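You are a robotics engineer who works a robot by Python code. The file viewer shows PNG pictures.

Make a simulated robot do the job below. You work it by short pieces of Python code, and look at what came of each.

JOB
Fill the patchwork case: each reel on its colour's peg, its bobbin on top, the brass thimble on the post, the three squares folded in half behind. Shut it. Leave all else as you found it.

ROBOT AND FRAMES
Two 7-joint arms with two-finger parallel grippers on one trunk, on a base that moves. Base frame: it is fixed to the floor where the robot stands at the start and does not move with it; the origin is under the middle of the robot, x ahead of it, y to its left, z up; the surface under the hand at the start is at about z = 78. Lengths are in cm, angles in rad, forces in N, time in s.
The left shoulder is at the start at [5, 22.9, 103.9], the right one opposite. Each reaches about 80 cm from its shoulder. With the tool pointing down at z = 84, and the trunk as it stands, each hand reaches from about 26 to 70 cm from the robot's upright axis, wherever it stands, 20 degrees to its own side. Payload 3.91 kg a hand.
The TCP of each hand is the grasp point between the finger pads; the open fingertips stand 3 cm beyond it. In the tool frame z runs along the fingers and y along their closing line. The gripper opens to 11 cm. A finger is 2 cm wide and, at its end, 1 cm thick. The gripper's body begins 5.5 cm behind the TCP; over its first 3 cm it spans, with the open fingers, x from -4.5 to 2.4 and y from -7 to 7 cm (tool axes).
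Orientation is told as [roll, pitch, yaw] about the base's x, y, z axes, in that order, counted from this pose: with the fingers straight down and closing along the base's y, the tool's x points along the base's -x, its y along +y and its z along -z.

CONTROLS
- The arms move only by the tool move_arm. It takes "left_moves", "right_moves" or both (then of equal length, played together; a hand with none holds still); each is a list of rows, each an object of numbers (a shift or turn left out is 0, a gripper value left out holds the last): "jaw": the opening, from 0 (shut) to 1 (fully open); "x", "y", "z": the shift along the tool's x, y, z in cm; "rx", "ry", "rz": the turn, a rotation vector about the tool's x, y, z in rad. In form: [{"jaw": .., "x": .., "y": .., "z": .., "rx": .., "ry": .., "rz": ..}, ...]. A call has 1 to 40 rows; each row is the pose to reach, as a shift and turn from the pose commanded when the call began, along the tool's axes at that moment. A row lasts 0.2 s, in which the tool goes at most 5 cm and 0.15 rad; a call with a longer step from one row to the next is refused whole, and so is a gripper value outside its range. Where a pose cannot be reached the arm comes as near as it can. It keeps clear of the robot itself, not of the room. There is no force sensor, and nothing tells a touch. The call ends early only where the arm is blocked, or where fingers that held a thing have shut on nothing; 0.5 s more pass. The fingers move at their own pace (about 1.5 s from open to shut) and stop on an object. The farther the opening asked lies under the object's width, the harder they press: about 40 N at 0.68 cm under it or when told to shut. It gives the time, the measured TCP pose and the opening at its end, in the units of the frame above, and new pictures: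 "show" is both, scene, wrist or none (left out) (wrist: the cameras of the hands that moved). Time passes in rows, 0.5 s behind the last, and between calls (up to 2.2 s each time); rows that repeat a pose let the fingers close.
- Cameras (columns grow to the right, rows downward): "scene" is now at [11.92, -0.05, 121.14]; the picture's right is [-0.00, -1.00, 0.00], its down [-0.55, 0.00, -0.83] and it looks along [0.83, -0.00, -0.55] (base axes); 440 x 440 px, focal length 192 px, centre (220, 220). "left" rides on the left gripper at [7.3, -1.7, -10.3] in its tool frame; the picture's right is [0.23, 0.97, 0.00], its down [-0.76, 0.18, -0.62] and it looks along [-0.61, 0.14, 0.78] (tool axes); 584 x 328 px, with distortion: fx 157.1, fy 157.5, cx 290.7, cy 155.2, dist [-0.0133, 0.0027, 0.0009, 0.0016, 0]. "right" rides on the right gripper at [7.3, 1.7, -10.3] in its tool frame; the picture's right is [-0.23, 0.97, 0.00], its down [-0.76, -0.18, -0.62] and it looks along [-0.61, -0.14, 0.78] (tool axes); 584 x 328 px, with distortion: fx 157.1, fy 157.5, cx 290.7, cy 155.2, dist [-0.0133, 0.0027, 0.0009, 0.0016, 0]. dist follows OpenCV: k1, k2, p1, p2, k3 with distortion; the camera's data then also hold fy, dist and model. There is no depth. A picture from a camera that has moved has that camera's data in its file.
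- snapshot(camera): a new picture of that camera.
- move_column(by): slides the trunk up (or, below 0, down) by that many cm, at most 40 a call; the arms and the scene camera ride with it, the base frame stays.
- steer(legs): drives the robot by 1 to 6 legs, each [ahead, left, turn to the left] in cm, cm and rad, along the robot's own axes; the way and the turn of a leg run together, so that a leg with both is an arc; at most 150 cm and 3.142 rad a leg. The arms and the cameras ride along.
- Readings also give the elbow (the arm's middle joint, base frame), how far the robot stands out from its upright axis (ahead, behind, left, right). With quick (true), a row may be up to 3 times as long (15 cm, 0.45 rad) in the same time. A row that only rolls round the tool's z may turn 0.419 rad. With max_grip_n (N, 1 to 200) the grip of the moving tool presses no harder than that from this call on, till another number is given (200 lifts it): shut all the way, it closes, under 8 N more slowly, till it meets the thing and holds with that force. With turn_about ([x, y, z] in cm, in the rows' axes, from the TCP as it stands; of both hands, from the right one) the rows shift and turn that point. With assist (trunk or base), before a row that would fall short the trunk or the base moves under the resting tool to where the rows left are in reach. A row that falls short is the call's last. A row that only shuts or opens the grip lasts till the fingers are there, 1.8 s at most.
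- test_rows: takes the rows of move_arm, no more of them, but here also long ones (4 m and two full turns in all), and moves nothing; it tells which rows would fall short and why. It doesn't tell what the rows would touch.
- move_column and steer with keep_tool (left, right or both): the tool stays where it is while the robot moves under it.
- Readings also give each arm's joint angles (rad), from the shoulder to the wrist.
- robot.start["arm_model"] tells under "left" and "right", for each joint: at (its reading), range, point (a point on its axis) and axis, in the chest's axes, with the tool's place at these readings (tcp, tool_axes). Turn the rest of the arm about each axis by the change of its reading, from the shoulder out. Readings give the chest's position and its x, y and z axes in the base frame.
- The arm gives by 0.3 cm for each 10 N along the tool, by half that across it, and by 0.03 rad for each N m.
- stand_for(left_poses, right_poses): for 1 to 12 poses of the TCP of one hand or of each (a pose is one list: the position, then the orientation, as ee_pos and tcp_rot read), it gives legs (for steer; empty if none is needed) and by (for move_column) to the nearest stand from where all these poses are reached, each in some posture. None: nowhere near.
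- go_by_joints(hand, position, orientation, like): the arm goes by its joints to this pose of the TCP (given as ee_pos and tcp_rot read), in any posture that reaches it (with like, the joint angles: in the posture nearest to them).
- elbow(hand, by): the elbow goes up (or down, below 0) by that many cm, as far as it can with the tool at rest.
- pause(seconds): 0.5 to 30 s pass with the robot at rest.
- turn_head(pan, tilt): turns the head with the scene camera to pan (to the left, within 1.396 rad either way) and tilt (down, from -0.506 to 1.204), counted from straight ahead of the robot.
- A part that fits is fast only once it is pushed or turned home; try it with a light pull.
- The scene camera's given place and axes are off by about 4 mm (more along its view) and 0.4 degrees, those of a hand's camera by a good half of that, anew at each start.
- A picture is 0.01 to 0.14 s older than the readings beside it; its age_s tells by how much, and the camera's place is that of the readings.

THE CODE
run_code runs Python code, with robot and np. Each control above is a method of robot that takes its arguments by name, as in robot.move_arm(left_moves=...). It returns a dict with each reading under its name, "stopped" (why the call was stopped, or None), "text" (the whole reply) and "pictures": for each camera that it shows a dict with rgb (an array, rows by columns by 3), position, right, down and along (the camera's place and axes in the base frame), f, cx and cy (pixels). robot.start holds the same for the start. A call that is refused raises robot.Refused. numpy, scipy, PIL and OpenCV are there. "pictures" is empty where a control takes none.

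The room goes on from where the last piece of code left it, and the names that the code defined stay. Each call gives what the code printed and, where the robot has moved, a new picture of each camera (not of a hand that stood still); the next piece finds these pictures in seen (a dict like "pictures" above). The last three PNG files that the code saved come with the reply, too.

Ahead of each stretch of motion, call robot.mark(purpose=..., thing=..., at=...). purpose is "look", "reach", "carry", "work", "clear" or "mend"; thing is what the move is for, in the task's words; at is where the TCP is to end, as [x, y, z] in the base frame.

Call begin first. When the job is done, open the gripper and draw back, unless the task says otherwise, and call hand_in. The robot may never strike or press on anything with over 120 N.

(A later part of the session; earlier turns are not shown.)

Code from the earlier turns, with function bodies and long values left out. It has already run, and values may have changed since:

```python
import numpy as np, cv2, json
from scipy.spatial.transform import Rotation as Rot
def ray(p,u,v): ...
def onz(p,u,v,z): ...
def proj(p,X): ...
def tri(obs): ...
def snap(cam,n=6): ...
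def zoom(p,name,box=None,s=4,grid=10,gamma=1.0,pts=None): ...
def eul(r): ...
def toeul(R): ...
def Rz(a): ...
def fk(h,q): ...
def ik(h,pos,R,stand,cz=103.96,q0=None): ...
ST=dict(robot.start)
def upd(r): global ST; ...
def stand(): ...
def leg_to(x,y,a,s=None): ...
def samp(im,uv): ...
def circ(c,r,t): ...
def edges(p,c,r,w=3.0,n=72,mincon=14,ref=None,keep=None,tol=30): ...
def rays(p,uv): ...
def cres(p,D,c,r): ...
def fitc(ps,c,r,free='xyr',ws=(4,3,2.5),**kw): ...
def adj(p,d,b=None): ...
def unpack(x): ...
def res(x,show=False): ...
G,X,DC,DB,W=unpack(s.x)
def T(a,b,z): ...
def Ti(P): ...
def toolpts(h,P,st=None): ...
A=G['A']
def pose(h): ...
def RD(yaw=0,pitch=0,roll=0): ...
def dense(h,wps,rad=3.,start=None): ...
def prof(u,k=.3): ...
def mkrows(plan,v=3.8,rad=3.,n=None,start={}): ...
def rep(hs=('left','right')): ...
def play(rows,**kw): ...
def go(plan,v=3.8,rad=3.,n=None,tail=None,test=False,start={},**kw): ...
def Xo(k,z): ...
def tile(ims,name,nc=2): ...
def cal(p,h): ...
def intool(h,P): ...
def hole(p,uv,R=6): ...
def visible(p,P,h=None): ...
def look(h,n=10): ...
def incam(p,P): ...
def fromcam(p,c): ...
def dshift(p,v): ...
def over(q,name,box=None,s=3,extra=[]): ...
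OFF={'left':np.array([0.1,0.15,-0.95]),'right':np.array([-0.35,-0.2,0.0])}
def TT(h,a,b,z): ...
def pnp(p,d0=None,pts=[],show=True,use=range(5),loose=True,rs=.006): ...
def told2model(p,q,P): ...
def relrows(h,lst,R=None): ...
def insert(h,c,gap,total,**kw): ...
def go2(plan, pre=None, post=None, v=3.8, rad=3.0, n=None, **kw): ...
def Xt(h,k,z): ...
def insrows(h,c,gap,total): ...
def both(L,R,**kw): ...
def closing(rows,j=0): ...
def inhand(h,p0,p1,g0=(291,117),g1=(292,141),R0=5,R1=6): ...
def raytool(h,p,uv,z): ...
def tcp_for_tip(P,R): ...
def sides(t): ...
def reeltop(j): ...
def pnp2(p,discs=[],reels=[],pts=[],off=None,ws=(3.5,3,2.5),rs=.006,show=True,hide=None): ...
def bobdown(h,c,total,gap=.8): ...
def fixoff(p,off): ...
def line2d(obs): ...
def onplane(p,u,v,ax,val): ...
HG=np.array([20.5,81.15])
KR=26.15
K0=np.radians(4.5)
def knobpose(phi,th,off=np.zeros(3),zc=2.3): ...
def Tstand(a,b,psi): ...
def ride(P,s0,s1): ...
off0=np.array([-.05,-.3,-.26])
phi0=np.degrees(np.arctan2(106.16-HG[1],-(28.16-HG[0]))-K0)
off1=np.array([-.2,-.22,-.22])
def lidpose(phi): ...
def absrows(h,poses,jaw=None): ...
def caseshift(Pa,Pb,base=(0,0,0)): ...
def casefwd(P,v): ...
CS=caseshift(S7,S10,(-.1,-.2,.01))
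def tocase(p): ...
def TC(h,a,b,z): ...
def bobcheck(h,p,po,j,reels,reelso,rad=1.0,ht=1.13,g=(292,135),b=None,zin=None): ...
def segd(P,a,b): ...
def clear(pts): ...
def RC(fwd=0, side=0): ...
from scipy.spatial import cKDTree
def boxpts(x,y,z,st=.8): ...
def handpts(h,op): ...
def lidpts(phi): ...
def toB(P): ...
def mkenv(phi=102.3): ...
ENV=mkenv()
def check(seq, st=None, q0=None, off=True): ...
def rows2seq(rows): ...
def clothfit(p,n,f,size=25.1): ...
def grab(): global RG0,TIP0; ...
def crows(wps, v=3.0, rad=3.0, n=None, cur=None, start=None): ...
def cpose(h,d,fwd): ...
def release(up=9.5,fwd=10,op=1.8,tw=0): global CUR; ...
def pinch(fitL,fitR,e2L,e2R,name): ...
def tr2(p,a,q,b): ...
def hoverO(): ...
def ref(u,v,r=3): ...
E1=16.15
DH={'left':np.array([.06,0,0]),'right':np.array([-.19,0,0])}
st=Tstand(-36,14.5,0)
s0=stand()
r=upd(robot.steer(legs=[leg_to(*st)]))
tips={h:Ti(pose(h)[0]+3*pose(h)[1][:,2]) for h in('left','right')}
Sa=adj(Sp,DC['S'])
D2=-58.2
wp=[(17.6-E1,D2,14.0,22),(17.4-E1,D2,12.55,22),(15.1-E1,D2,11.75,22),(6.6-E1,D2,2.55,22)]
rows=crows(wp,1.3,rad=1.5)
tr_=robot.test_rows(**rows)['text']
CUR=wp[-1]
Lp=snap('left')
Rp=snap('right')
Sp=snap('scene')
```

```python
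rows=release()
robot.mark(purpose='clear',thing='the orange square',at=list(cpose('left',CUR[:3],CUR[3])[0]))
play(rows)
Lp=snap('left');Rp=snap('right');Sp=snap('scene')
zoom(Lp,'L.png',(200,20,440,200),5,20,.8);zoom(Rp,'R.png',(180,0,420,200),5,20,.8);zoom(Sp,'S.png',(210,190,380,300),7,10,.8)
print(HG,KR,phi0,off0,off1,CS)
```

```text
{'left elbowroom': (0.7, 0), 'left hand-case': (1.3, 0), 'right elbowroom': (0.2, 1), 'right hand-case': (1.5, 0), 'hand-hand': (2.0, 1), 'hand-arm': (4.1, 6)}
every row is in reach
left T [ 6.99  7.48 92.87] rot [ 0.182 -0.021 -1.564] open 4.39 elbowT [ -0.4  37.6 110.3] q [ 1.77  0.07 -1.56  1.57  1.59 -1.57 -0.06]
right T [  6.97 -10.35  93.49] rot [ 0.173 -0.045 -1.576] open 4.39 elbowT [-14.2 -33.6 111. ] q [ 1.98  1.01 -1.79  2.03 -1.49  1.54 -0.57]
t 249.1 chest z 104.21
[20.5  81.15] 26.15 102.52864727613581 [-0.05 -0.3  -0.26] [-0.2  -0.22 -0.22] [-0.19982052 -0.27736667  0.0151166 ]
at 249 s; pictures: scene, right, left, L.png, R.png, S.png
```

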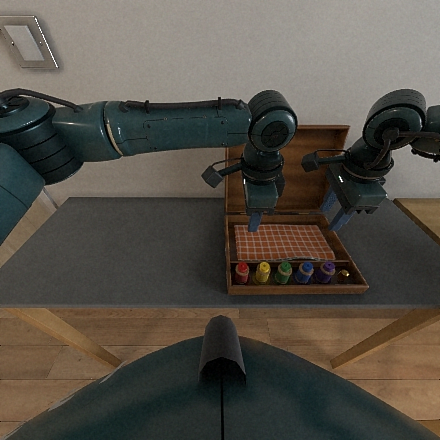

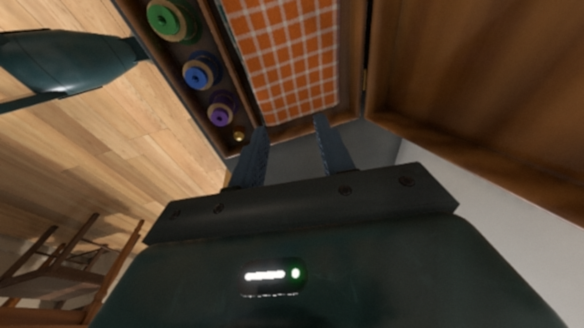

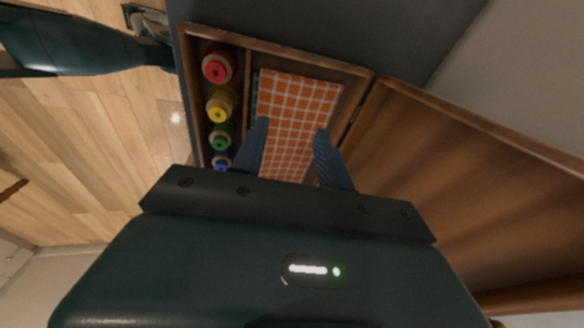

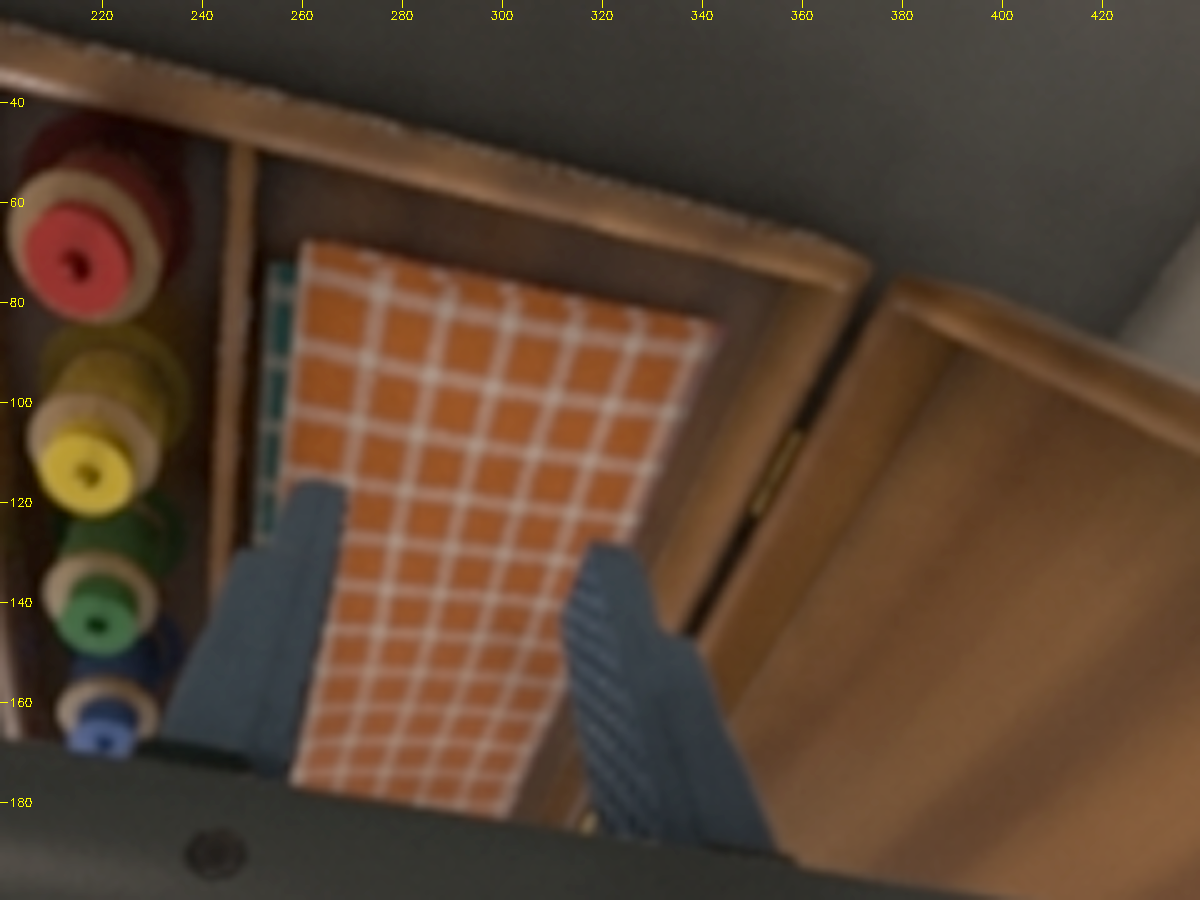

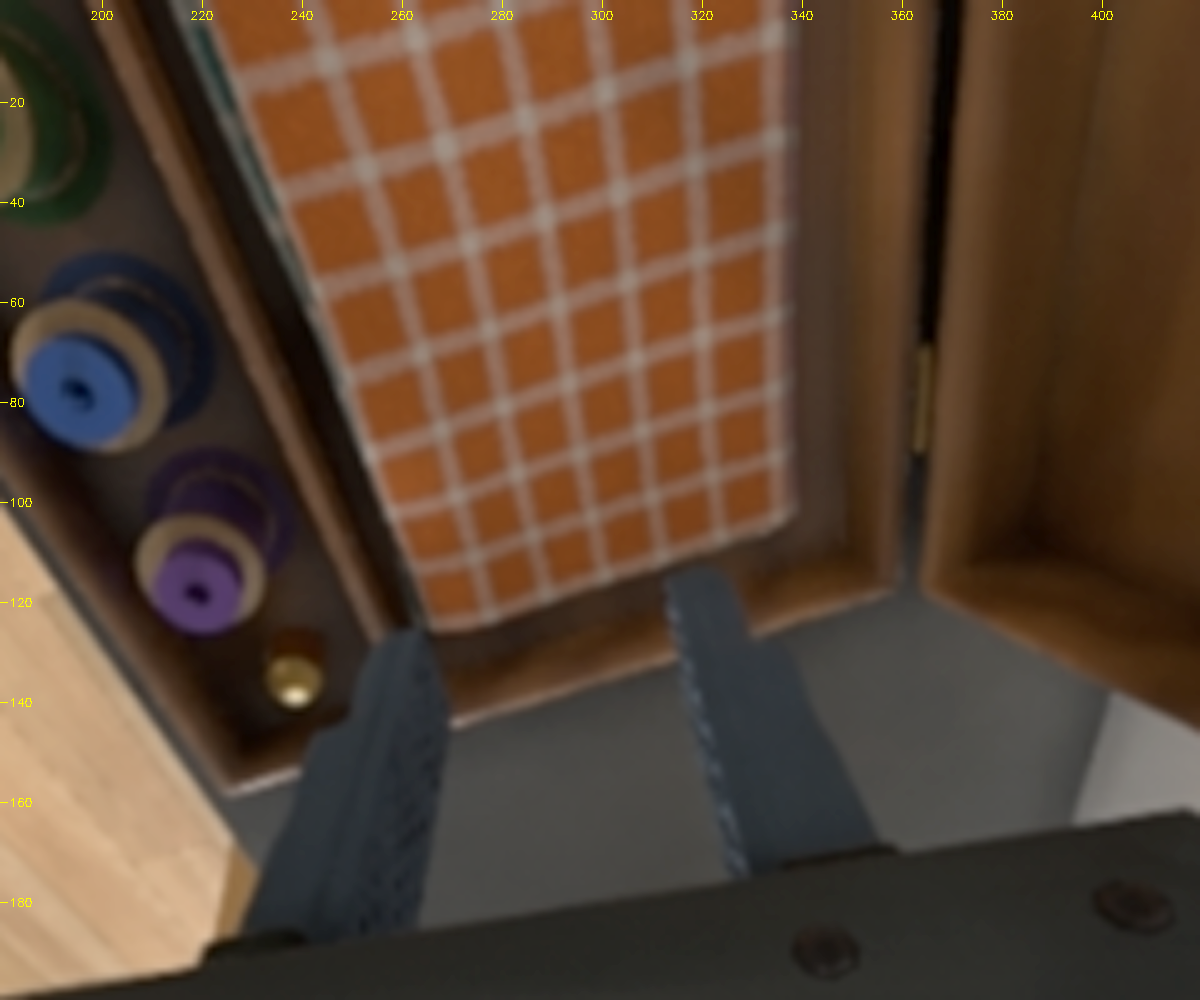

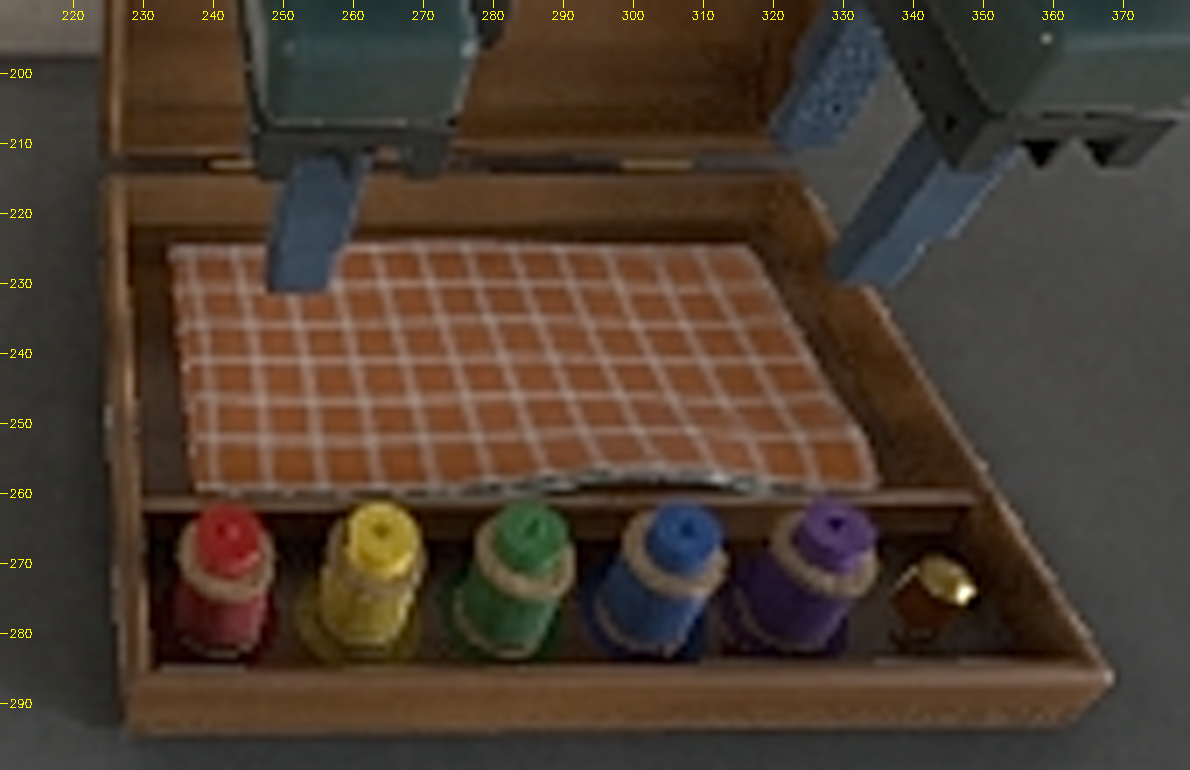

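```python
Sa=adj(Sp,DC['S'])
def kn(phi,dz=0):
    a=np.radians(phi)+K0;return casefwd(T(HG[0]-KR*np.cos(a),-2.54,HG[1]+KR*np.sin(a)),CS)
print('K0',np.degrees(K0),Ti(kn(phi0)),proj(Sa,kn(phi0)),proj(Lp,kn(phi0)+Rz(A)@OFF['left']))
tile([zoom(Sp,None,(275,108,299,132),16,5,.8,pts=proj(Sa,[kn(p) for p in(phi0-2,phi0,phi0+2)])),zoom(Lp,None,(480,304,520,328),10,5,.8)],'K.png')
def lp(phi,th1=8,th0=40,o0=off0,o1=off1):
    u=min(1,max(0,phi/phi0));R=Rz(CS[2])@RD(pitch=-np.radians(th1+(th0-th1)*u));c=kn(phi)+Rz(A)@(np.array(o0)*u+np.array(o1)*(1-u));return c-2.3*R[:,2],R
for h,th1,th0 in[('right',8,40),('right',0,40),('right',-8,35),('left',8,40),('left',20,55)]:
  for s in[(-36,14.5,0),(-39,14.5,0)]:
    q=np.array(ST[h+'_joint angles']);out=[]
    for phi in np.linspace(phi0,0,12):
        p,R=lp(phi,th1,th0);q,e,pts=ik(h,p,R,Tstand(*s),104.1,q);out.append((round(float(e),1),round(float(q[3]),2)))
    print(h,th1,th0,s,out,q.round(2),Ti(pts[3]).round(0))
```

```text
K0 4.5 [ 27.99337957  -2.39143905 106.15354356] [286.80215144 117.25106884] [486.95464834 316.90041158]
right 8 40 (-36, 14.5, 0) [(0.0, 1.41), (0.0, 1.54), (0.0, 1.66), (0.0, 1.79), (0.0, 1.92), (0.0, 2.05), (0.0, 2.17), (0.0, 2.29), (0.0, 2.39), (0.0, 2.47), (0.4, 2.49), (0.4, 2.49)] [ 2.01  0.91 -2.03  2.49 -1.62  1.3  -1.61] [-12. -32. 112.]
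right 8 40 (-39, 14.5, 0) [(0.0, 1.25), (0.0, 1.39), (0.0, 1.54), (0.0, 1.68), (0.0, 1.81), (0.0, 1.95), (0.0, 2.07), (0.0, 2.19), (0.0, 2.29), (0.0, 2.37), (0.0, 2.41), (0.0, 2.41)] [ 1.93  0.92 -1.95  2.41 -1.64  1.33 -1.69] [-15. -32. 110.]
right 0 40 (-36, 14.5, 0) [(0.0, 1.41), (0.0, 1.52), (0.0, 1.64), (0.0, 1.76), (0.0, 1.88), (0.0, 2.0), (0.0, 2.11), (0.0, 2.22), (0.0, 2.31), (0.0, 2.38), (0.0, 2.42), (0.0, 2.41)] [ 1.93  0.92 -1.94  2.41 -1.49  1.36 -1.72] [-12. -32. 110.]
right 0 40 (-39, 14.5, 0) [(0.0, 1.25), (0.0, 1.38), (0.0, 1.51), (0.0, 1.64), (0.0, 1.77), (0.0, 1.89), (0.0, 2.01), (0.0, 2.12), (0.0, 2.21), (0.0, 2.28), (0.0, 2.31), (0.0, 2.3)] [ 1.91  0.89 -1.94  2.3  -1.48  1.36 -1.8 ] [-14. -31. 110.]
right -8 35 (-36, 14.5, 0) [(0.0, 1.31), (0.0, 1.42), (0.0, 1.54), (0.0, 1.66), (0.0, 1.78), (0.0, 1.9), (0.0, 2.02), (0.0, 2.13), (0.0, 2.22), (0.0, 2.29), (0.0, 2.32), (0.0, 2.3)] [ 1.88  0.9  -1.91  2.3  -1.35  1.41 -1.82] [-11. -31. 110.]
right -8 35 (-39, 14.5, 0) [(0.0, 1.13), (0.0, 1.27), (0.0, 1.4), (0.0, 1.53), (0.0, 1.66), (0.0, 1.79), (0.0, 1.91), (0.0, 2.02), (0.0, 2.11), (0.0, 2.18), (0.0, 2.21), (0.0, 2.19)] [ 1.86  0.87 -1.9   2.19 -1.34  1.42 -1.9 ] [-13. -31. 110.]
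left 8 40 (-36, 14.5, 0) [(2.9, 0.6), (1.8, 0.66), (0.8, 0.73), (0.0, 0.83), (0.0, 1.0), (0.0, 1.15), (0.0, 1.28), (0.0, 1.38), (0.0, 1.47), (0.0, 1.53), (0.0, 1.56), (0.0, 1.56)] [ 1.74 -0.32 -1.69  1.56  1.6  -1.44  1.89] [ -3.  26. 109.]
left 8 40 (-39, 14.5, 0) [(4.2, 0.53), (3.0, 0.59), (1.9, 0.66), (0.8, 0.74), (0.0, 0.85), (0.0, 1.03), (0.0, 1.18), (0.0, 1.3), (0.0, 1.39), (0.0, 1.45), (0.0, 1.48), (0.0, 1.48)] [ 1.74 -0.3  -1.71  1.48  1.61 -1.43  1.79] [ -5.  26. 109.]
left 20 55 (-36, 14.5, 0) [(0.9, 0.72), (0.0, 0.8), (0.0, 0.97), (0.0, 1.11), (0.0, 1.23), (0.0, 1.34), (0.0, 1.44), (0.0, 1.52), (0.0, 1.59), (0.0, 1.63), (0.0, 1.65), (0.0, 1.65)] [ 1.59 -0.35 -1.62  1.65  1.27 -1.66  2.01] [ -3.  25. 105.]
left 20 55 (-39, 14.5, 0) [(2.0, 0.64), (1.0, 0.72), (0.0, 0.8), (0.0, 0.98), (0.0, 1.13), (0.0, 1.25), (0.0, 1.36), (0.0, 1.45), (0.0, 1.52), (0.0, 1.57), (0.0, 1.59), (0.0, 1.59)] [ 1.67 -0.33 -1.67  1.59  1.34 -1.56  1.94] [ -5.  26. 107.]
at 249 s; pictures: K.png
```

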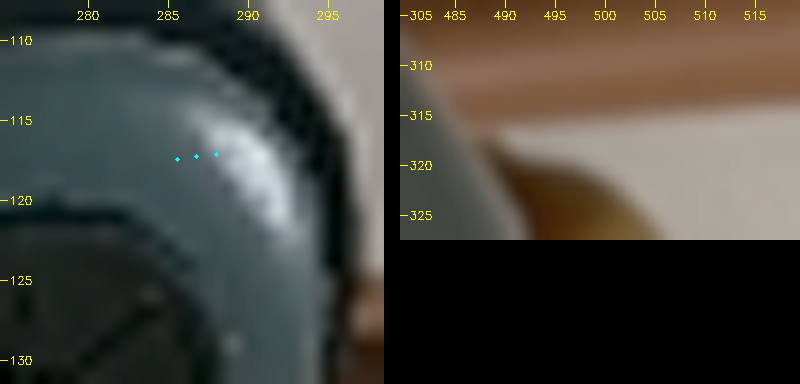

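```python
pg,Rg=lp(phi0,2,40);hov=pg-5*Rg[:,2]
Rmid=Rot.from_matrix(pose('right')[1])*Rot.from_rotvec(.55*Rot.from_matrix(pose('right')[1].T@Rg).as_rotvec())
plan={'left':[(T(3,20,96),pose('left')[1],.4),(T(-2,32,97),RC(10,0),.4)],'right':[(T(12,-8,106),Rmid.as_matrix(),.38),(hov,Rg,.36)]}
rows=mkrows(plan,3.6,5)
q=check(rows2seq(rows));tr_=robot.test_rows(**rows)['text'];print(tr_,len(rows['left_moves']),q)
for phi in(phi0,80,50,20,0):
    p,R=lp(phi,2,40);H=handpts('right',2.0)@R.T+p-Rz(A)@OFF['right'];print(phi,cKDTree(casefwd(toB(lidpts(phi)),CS)).query(H)[0].min().round(2))
```

```text
{'left elbowroom': (0.2, 16), 'right elbowroom': (0.5, 2), 'right hand-lid': (3.0, 19), 'hand-hand': (2.2, 0), 'hand-arm': (4.1, 0)}
every row is in reach 20 {'left': array([ 1.85541226,  0.92129986, -1.42070803,  2.29932124,  1.78021455,
       -1.70267596, -0.17326276]), 'right': array([ 2.10864759,  0.61193089, -1.65797058,  1.48603574, -1.6816469 ,
        1.37408794, -2.26410725])}
102.52864727613581 0.22
80 0.14
50 0.15
20 0.18
0 0.09
at 249 s; pictures: scene
```

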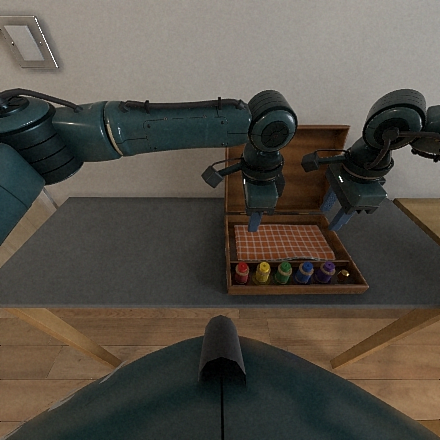

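```python
plan={'left':[(T(5,20,96),pose('left')[1],.4),(T(2,31,97),RC(10,0),.4)],'right':[(T(12,-8,106),Rmid.as_matrix(),.38),(hov,Rg,.36)]}
rows=mkrows(plan,3.6,5)
q=check(rows2seq(rows));tr_=robot.test_rows(**rows)['text'];print(tr_)
assert 'every row' in tr_
robot.mark(purpose='reach',thing="the lid's knob",at=list(hov))
play(rows)
Rp=snap('right');Sp=snap('scene');Lp=snap('left');Sa=adj(Sp,DC['S'])
kt=kn(phi0)+Rz(A)@off0
print(proj(Rp,kt),np.linalg.norm(kt-Rp['position']))
tile([zoom(Rp,None,(255,85,325,155),9,5,.8,pts=proj(Rp,kt)),zoom(Sp,None,(262,85,332,155),9,5,.8,pts=proj(Sa,kn(phi0)))],'K.png')
zoom(Sp,'S.png',(210,190,380,300),7,10,.8)
```

```text
{'left elbowroom': (0.4, 19), 'right elbowroom': (0.5, 2), 'right hand-lid': (3.0, 19), 'hand-hand': (2.2, 0), 'hand-arm': (4.1, 0)}
every row is in reach
left T [ 2.07 31.02 96.97] rot [ 1.710e-01  1.000e-03 -1.571e+00] open 4.39 elbowT [ -9.7  59.4 110.2] q [ 1.84  0.85 -1.46  2.15  1.73 -1.69 -0.26]
right T [ 23.24  -2.84 111.45] rot [-0.003 -0.702  0.01 ] open 4.08 elbowT [ -8.  -24.6 117.4] q [ 2.1   0.61 -1.64  1.49 -1.7   1.39 -2.26]
t 253.6 chest z 104.23
[291.81056599 111.90229779] 19.05870917605133
at 254 s; pictures: scene, right, left, K.png, S.png
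```

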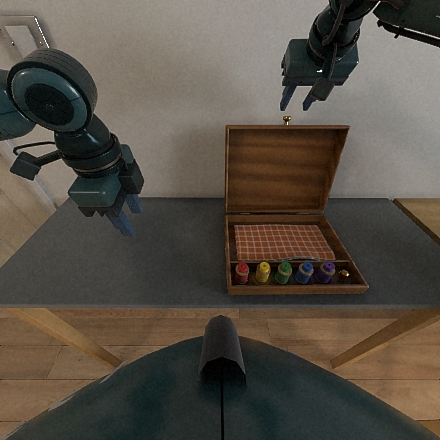

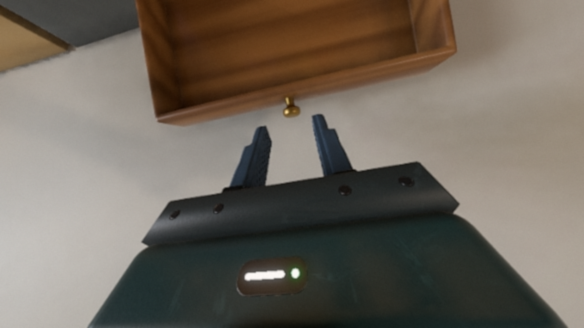

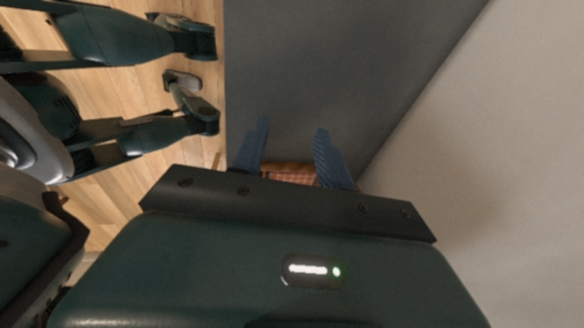

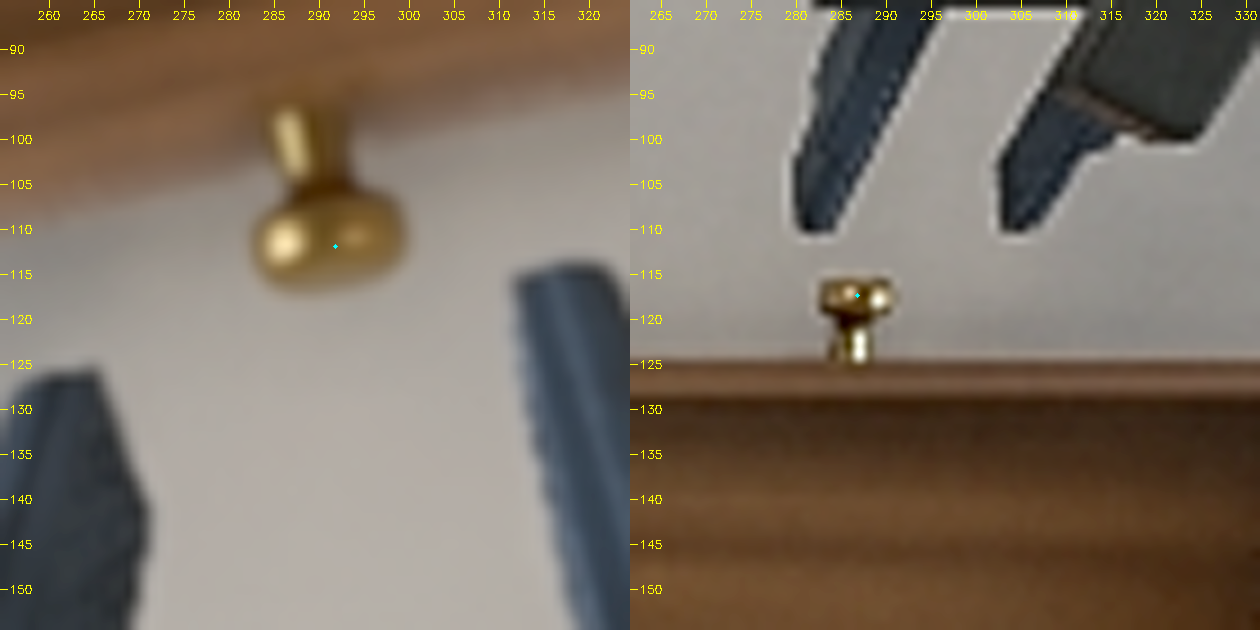

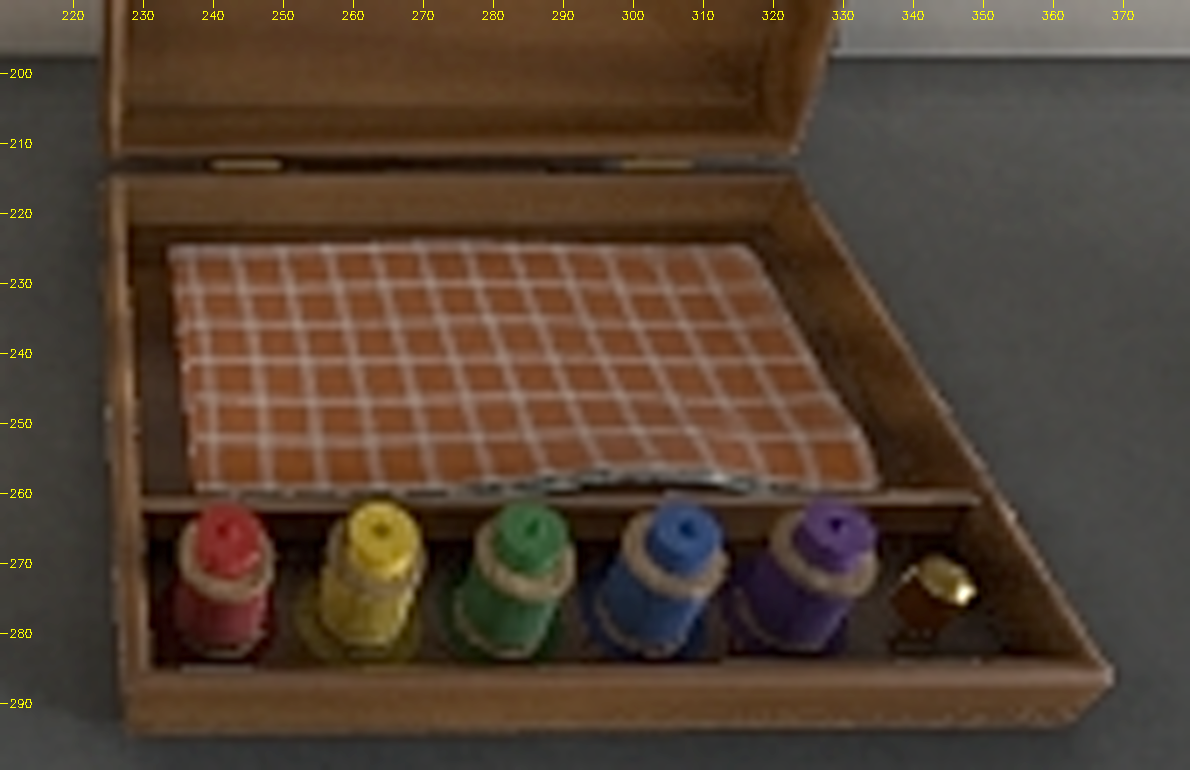

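```python
o,d=ray(Rp,291.1,111.2);km=o+d/np.linalg.norm(d)*np.linalg.norm(kt-o);o0=Rz(A).T@(km-kn(phi0));print(o0)
LP=lambda phi:lp(phi,2,40,o0,off1)
pg,Rg=LP(phi0)
robot.mark(purpose='reach',thing="the lid's knob",at=list(pg))
ps=[(pg-s*Rg[:,2],Rg,j/11) for s,j in[(3.6,3.8),(1.8,3.6),(.5,3.4),(0,3.4),(0,3.4),(0,0)]]
play({'right_moves':absrows('right',ps)},max_grip_n=15)
print(Ti(pose('right')[0]-pg+T(0,0,0)))
assert 1.7<ST['right_opening']<2.2
N=24;ps=[LP(phi0+(5-phi0)*prof((i+1)/N)) for i in range(N)]
rows={'right_moves':absrows('right',ps)}
ENV0=ENV;ENV={k:v for k,v in ENV0.items() if k!='lid'};check(rows2seq(rows));tr_=robot.test_rows(**rows)['text'];print(tr_)
assert 'every row' in tr_
robot.mark(purpose='work',thing="the case's lid, swung shut by its knob",at=list(ps[-1][0]))
play(rows);print(Ti(pose('right')[0]-ps[-1][0]+T(0,0,0)))
Rp=snap('right');Sp=snap('scene');Lp=snap('left')
zoom(Rp,'R.png',(120,20,480,200),4,20,.8);zoom(Sp,'S.png',(200,170,400,320),6,10,.8)
```

```text
[-0.09781068 -0.3638708  -0.34236987]
right T [ 26.4   -2.72 107.65] rot [ 0.003 -0.696  0.012] open 1.95 elbowT [ -6.6 -23.7 116. ] q [ 2.03  0.58 -1.7   1.41 -1.72  1.28 -2.28]
t 256.7 chest z 104.18
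[-0.02043989  0.05936155  0.07692409]
{'left elbowroom': (0.4, 23), 'right elbowroom': (0.1, 23), 'right hand-case': (3.5, 23)}
every row is in reach
right T [-5.71 -3.26 87.41] rot [ 0.001 -0.068  0.019] open 1.98 elbowT [-12.5 -32.7 109.8] q [ 1.89  0.96 -1.81  2.45 -1.5   1.44 -1.7 ]
t 261.8 chest z 104.16
[ 0.09098405 -0.13727211 -0.12482831]
at 262 s; pictures: scene, right, R.png, S.png
```

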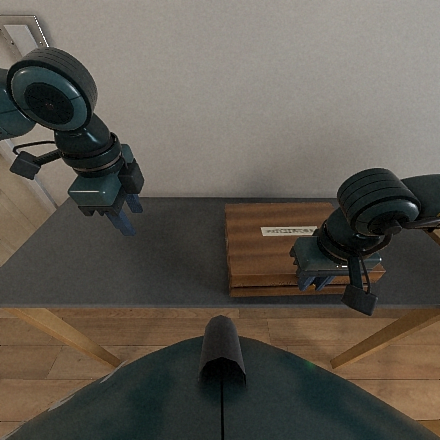

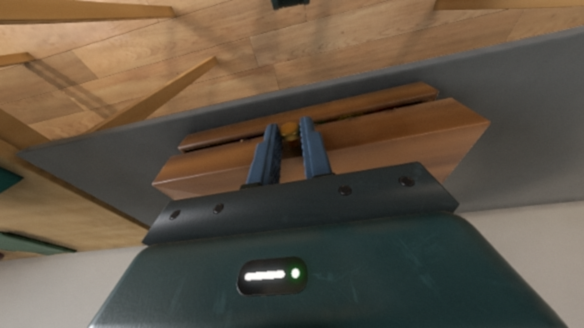

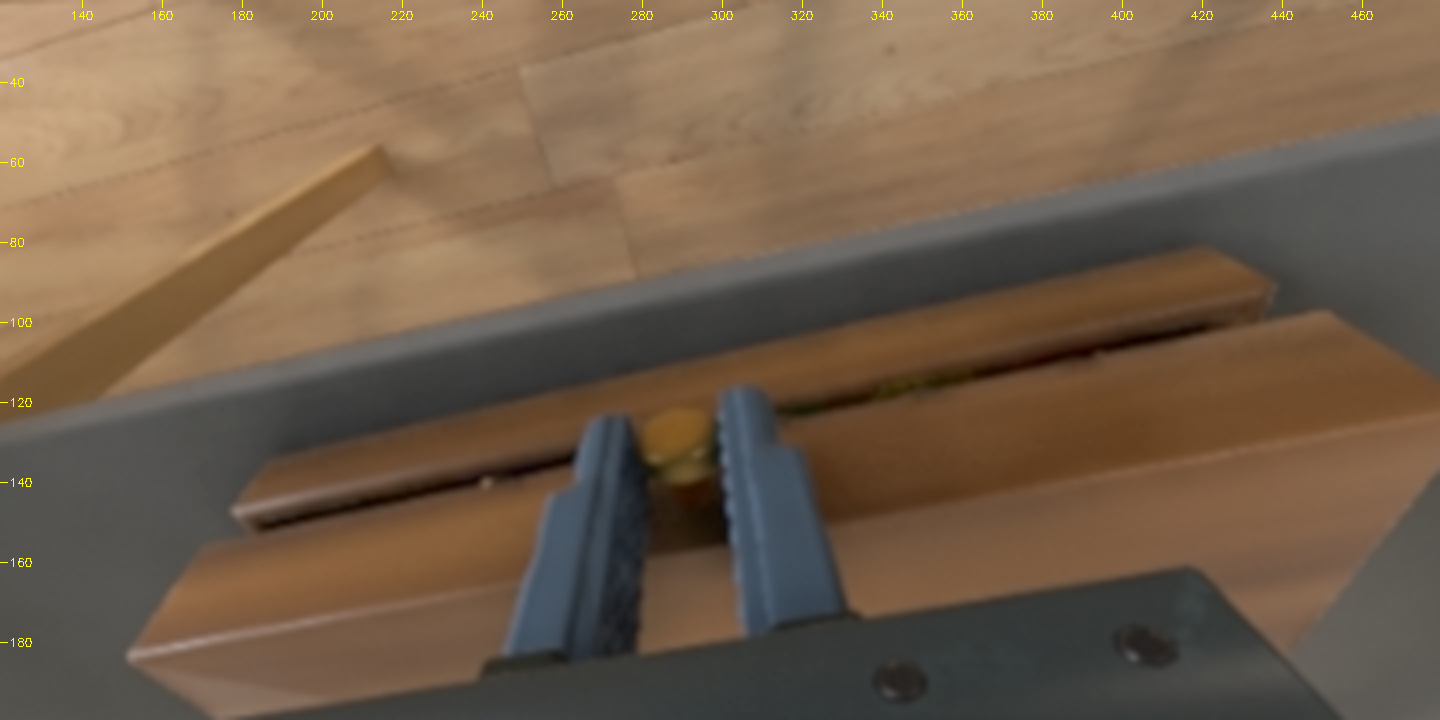

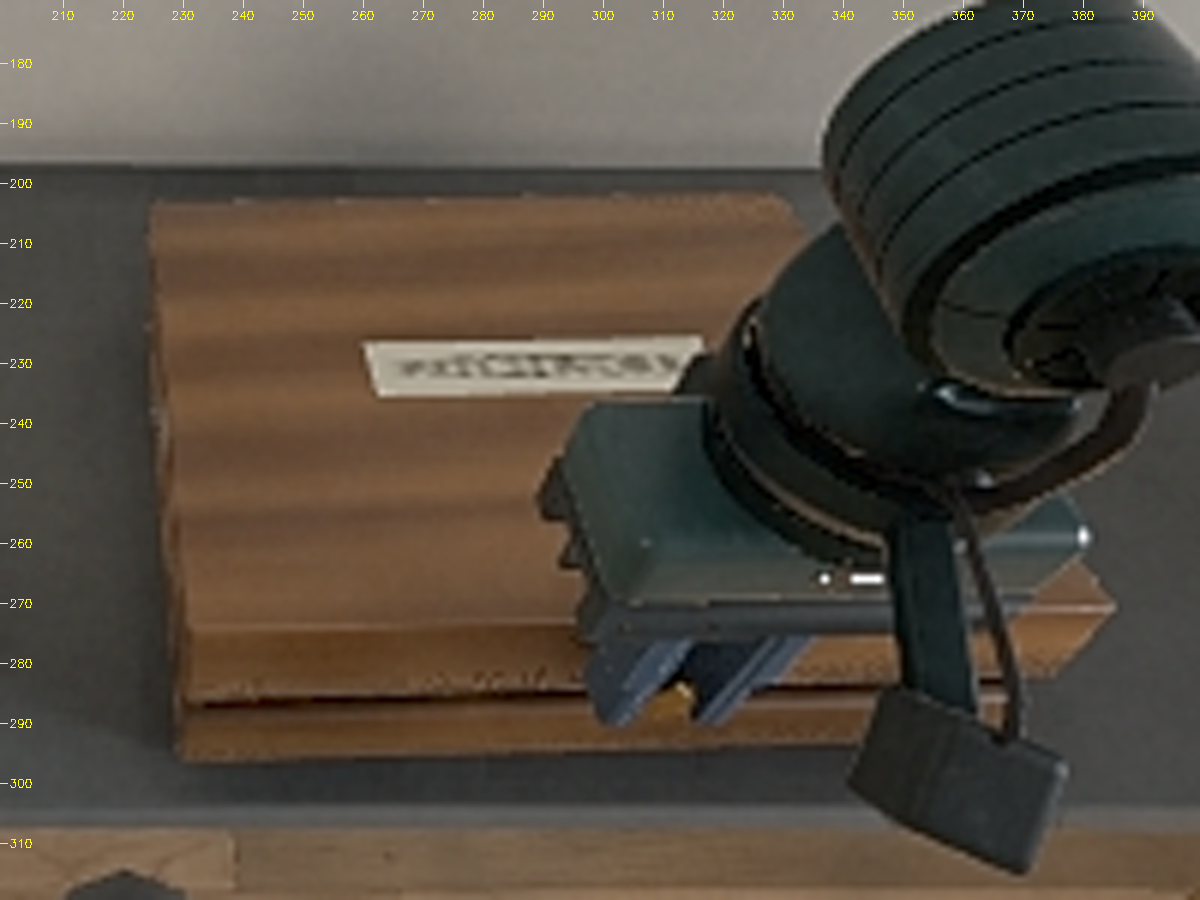

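```python
ps=[LP(p) for p in(4,2.5,1.2,.3,-.3,-.5)]
ps=[(p+Rz(A)@[0,-.08,0],R) for p,R in ps]
rows={'right_moves':absrows('right',ps)};tr_=robot.test_rows(**rows)['text'];print(tr_)
assert 'every row' in tr_
robot.mark(purpose='work',thing="the case's lid, pressed shut",at=list(ps[-1][0]))
play(rows);print(Ti(pose('right')[0]-ps[-1][0]+T(0,0,0)))
Rp=snap('right');Sp=snap('scene');Lp=snap('left')
zoom(Rp,'R.png',(120,20,480,200),4,20,.8);zoom(Sp,'S.png',(200,170,400,320),6,10,.8)
```

```text
every row is in reach
right T [-6.01 -3.27 85.53] rot [-0.003 -0.042  0.017] open 2.0 elbowT [-12.1 -32.5 109.3] q [ 1.86  0.95 -1.87  2.44 -1.54  1.4  -1.69]
t 263.2 chest z 104.17
[ 0.0125996  -0.07061706  0.47726931]
at 263 s; pictures: scene, right, R.png, S.png
```

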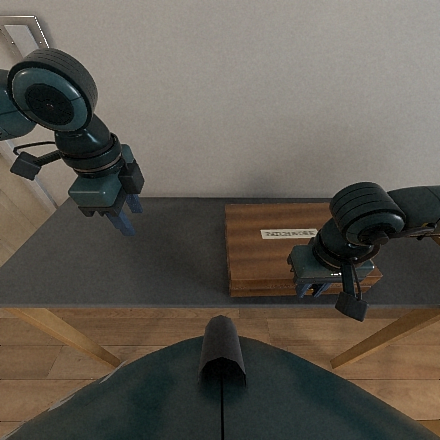

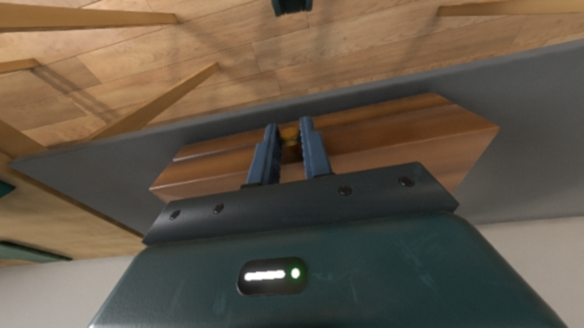

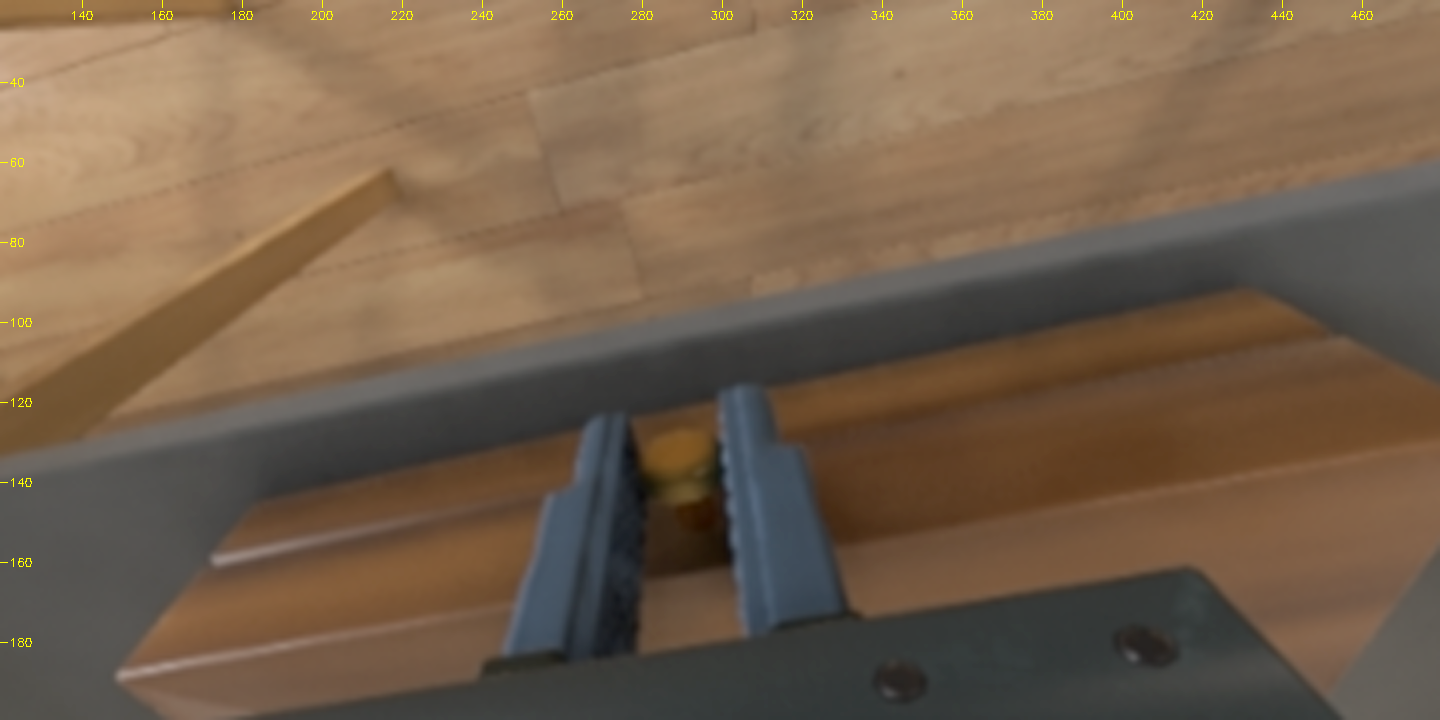

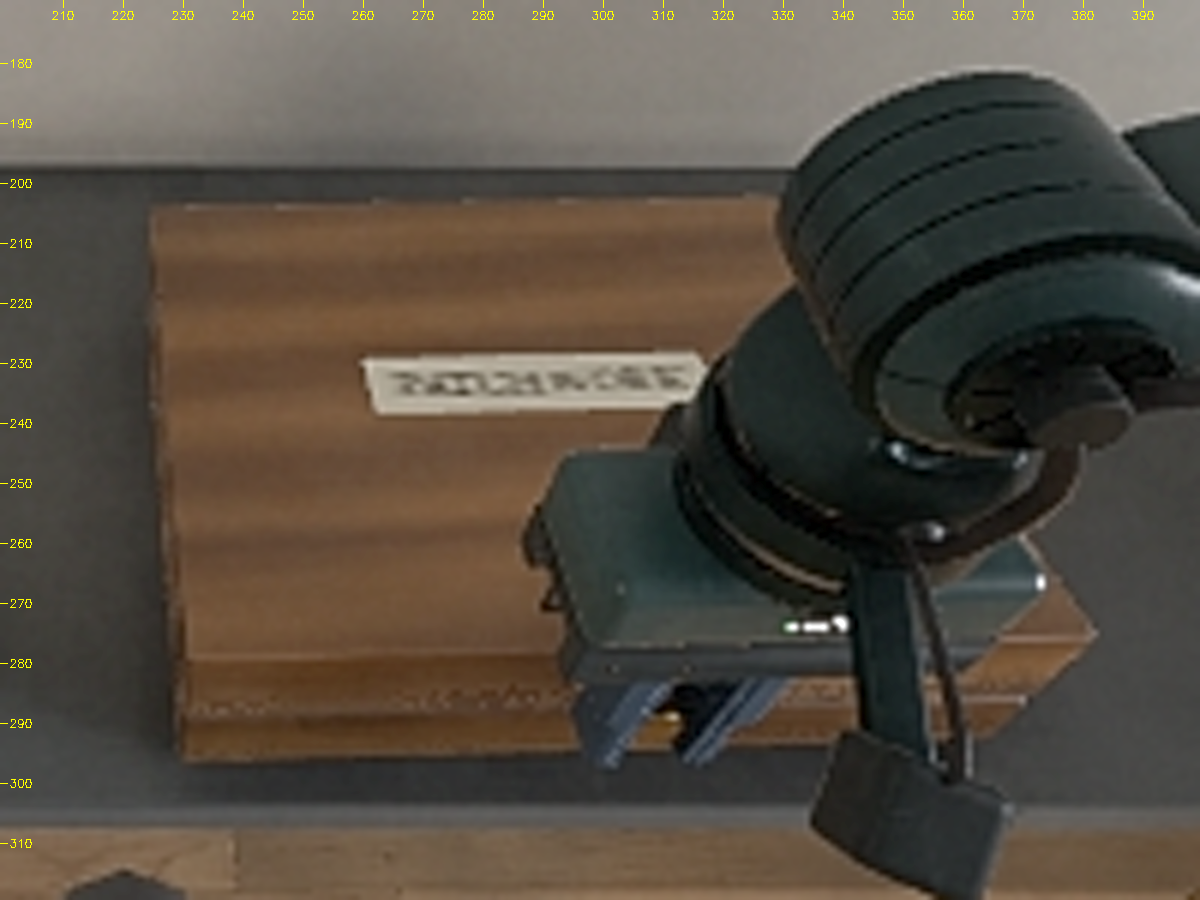

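```python
p0,R0_=pose('right')
end=T(-6,-12,99)
robot.mark(purpose='clear',thing="the lid's knob",at=list(end))
ps=[(p0,R0_,4.4/11),(p0+[0,0,1.0],R0_,.4),(p0+[0,0,3.5],R0_,.4),(T(-6.2,-4.2,92.2),R0_,.45),(T(-6.1,-7,95.5),R0_,.55),(T(-6,-10,97.8),R0_,.65),(T(-6,-11.6,98.8),R0_,.7),(end,R0_,.7)]
rows={'right_moves':absrows('right',ps)};ENV=mkenv(0);check(rows2seq(rows));tr_=robot.test_rows(**rows)['text'];print(tr_)
if 'every row' in tr_:
    play(rows)
    Rp=snap('right');Sp=snap('scene');Lp=snap('left')
    zoom(Rp,'R.png',(200,20,520,200),4,20,.8);zoom(Sp,'S.png',(200,170,400,320),6,10,.8)
```

```text
{'left elbowroom': (0.4, 7), 'right elbowroom': (0.1, 3), 'right hand-case': (1.9, 0), 'right hand-lid': (0.6, 1)}
every row is in reach
right T [ -6.01 -12.04  98.6 ] rot [-0.003 -0.037  0.014] open 7.7 elbowT [-21.3 -37.3 110.3] q [ 2.15  1.26 -1.66  2.32 -1.15  1.77 -2.05]
t 265.6 chest z 104.12
at 266 s; pictures: scene, right, R.png, S.png
```

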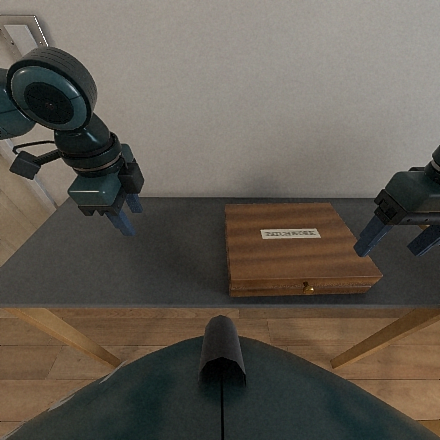

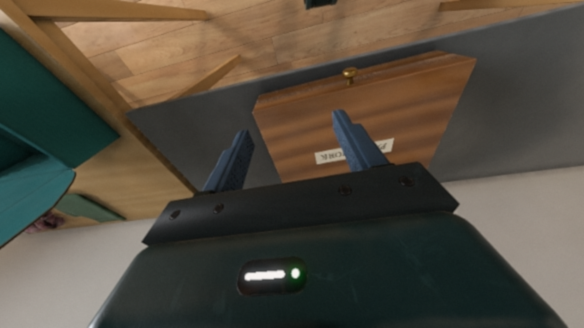

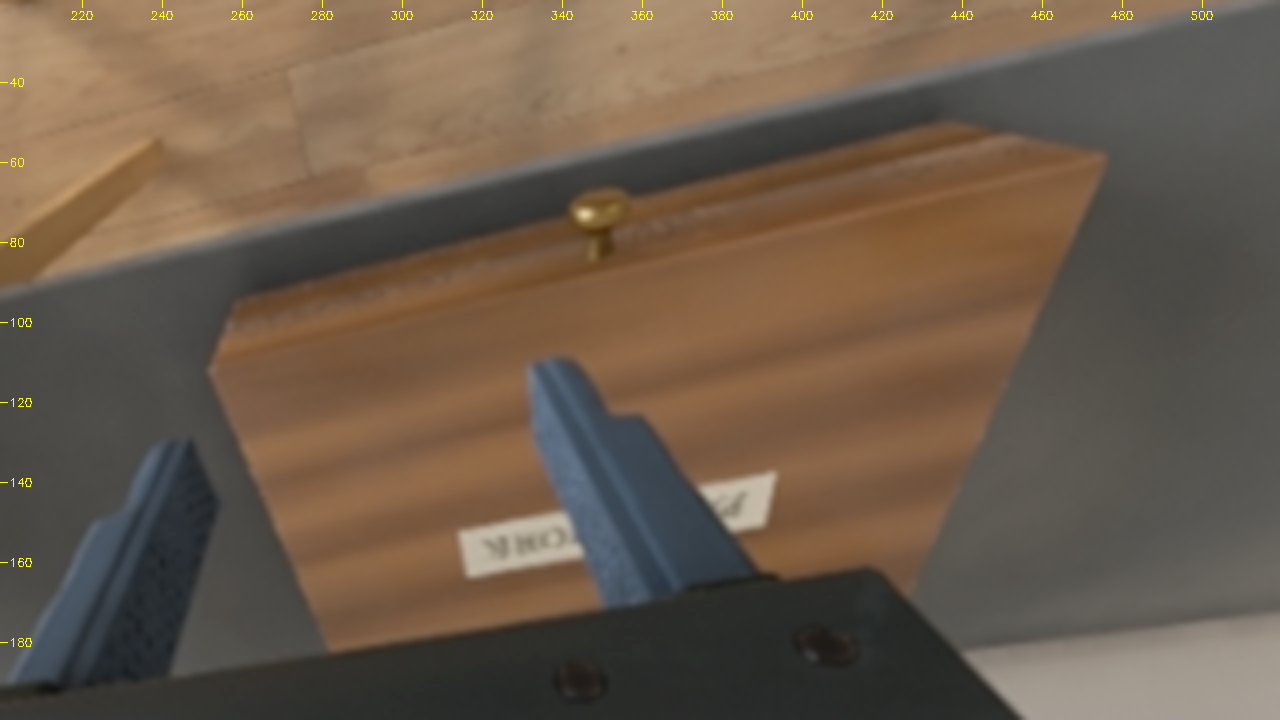

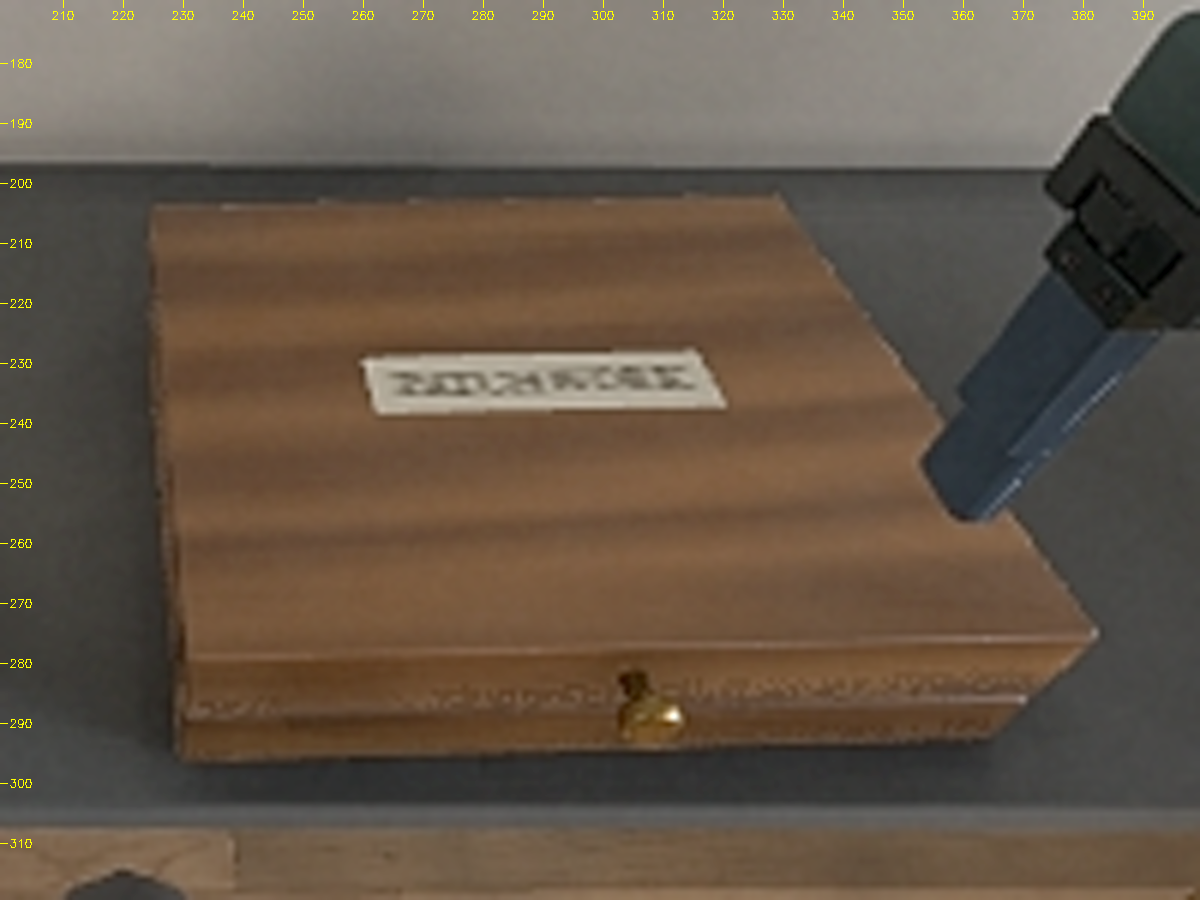

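```python
Sa=adj(Sp,DC['S']);Rq=dict(Rp);Rq['position']=Rp['position']-Rz(A)@OFF['right']
FR=tr2(Rq,(251.7,112),Sa,(382.6,275));FLc=tr2(Rq,(476.3,58.3),Sa,(230.5,279));print('lid top front',FR,FLc)
print('base bottom front',tr2(Rq,(258.5,94.5),Sa,(364.5,292.5)),tr2(Rq,(436,49.7),Sa,(229.8,296.5)))
z=(FR[0][2]+FLc[0][2])/2
print('lid top back on same height',onplane(Sa,224.8,203.6,2,z),onplane(Sa,329.3,201.8,2,z))
zoom(Lp,'L.png',(200,100,420,220),5,20,.8)
```

```text
lid top front (array([ -3.82, -18.6 ,  85.4 ]), 0.09) (array([-4.91, 12.22, 85.95]), 0.01)
base bottom front (array([ -4.06, -18.44,  78.4 ]), 0.13) (array([-5.04, 12.1 , 78.86]), 0.02)
lid top back on same height [19.22 12.83 85.68] [ 20.12 -17.69  85.68]
at 266 s; pictures: L.png
```

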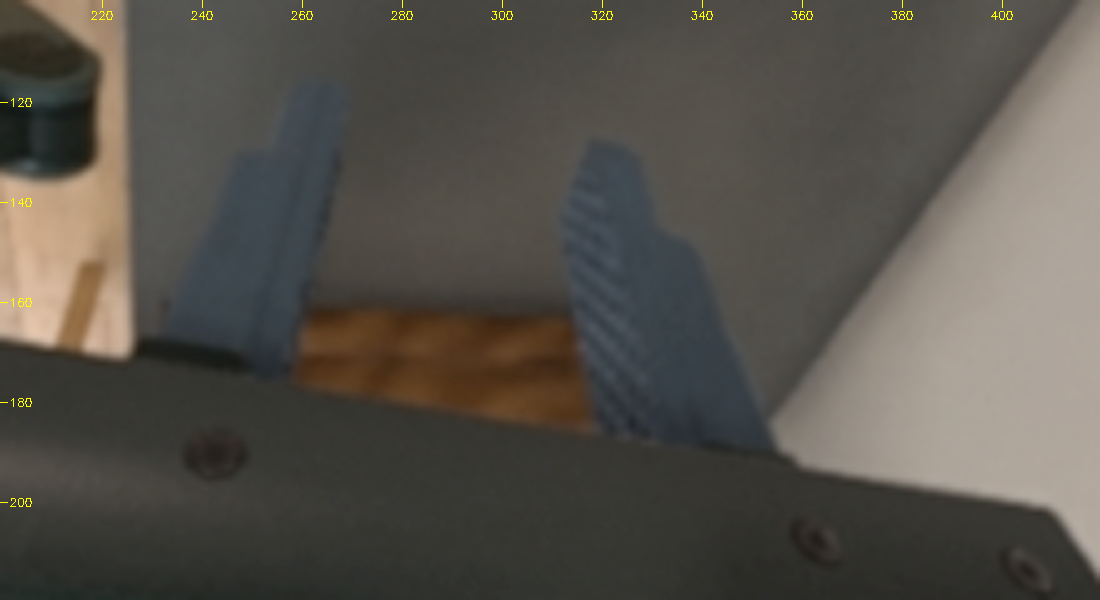

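Request:
hand_in()

```text
Handed in.
```

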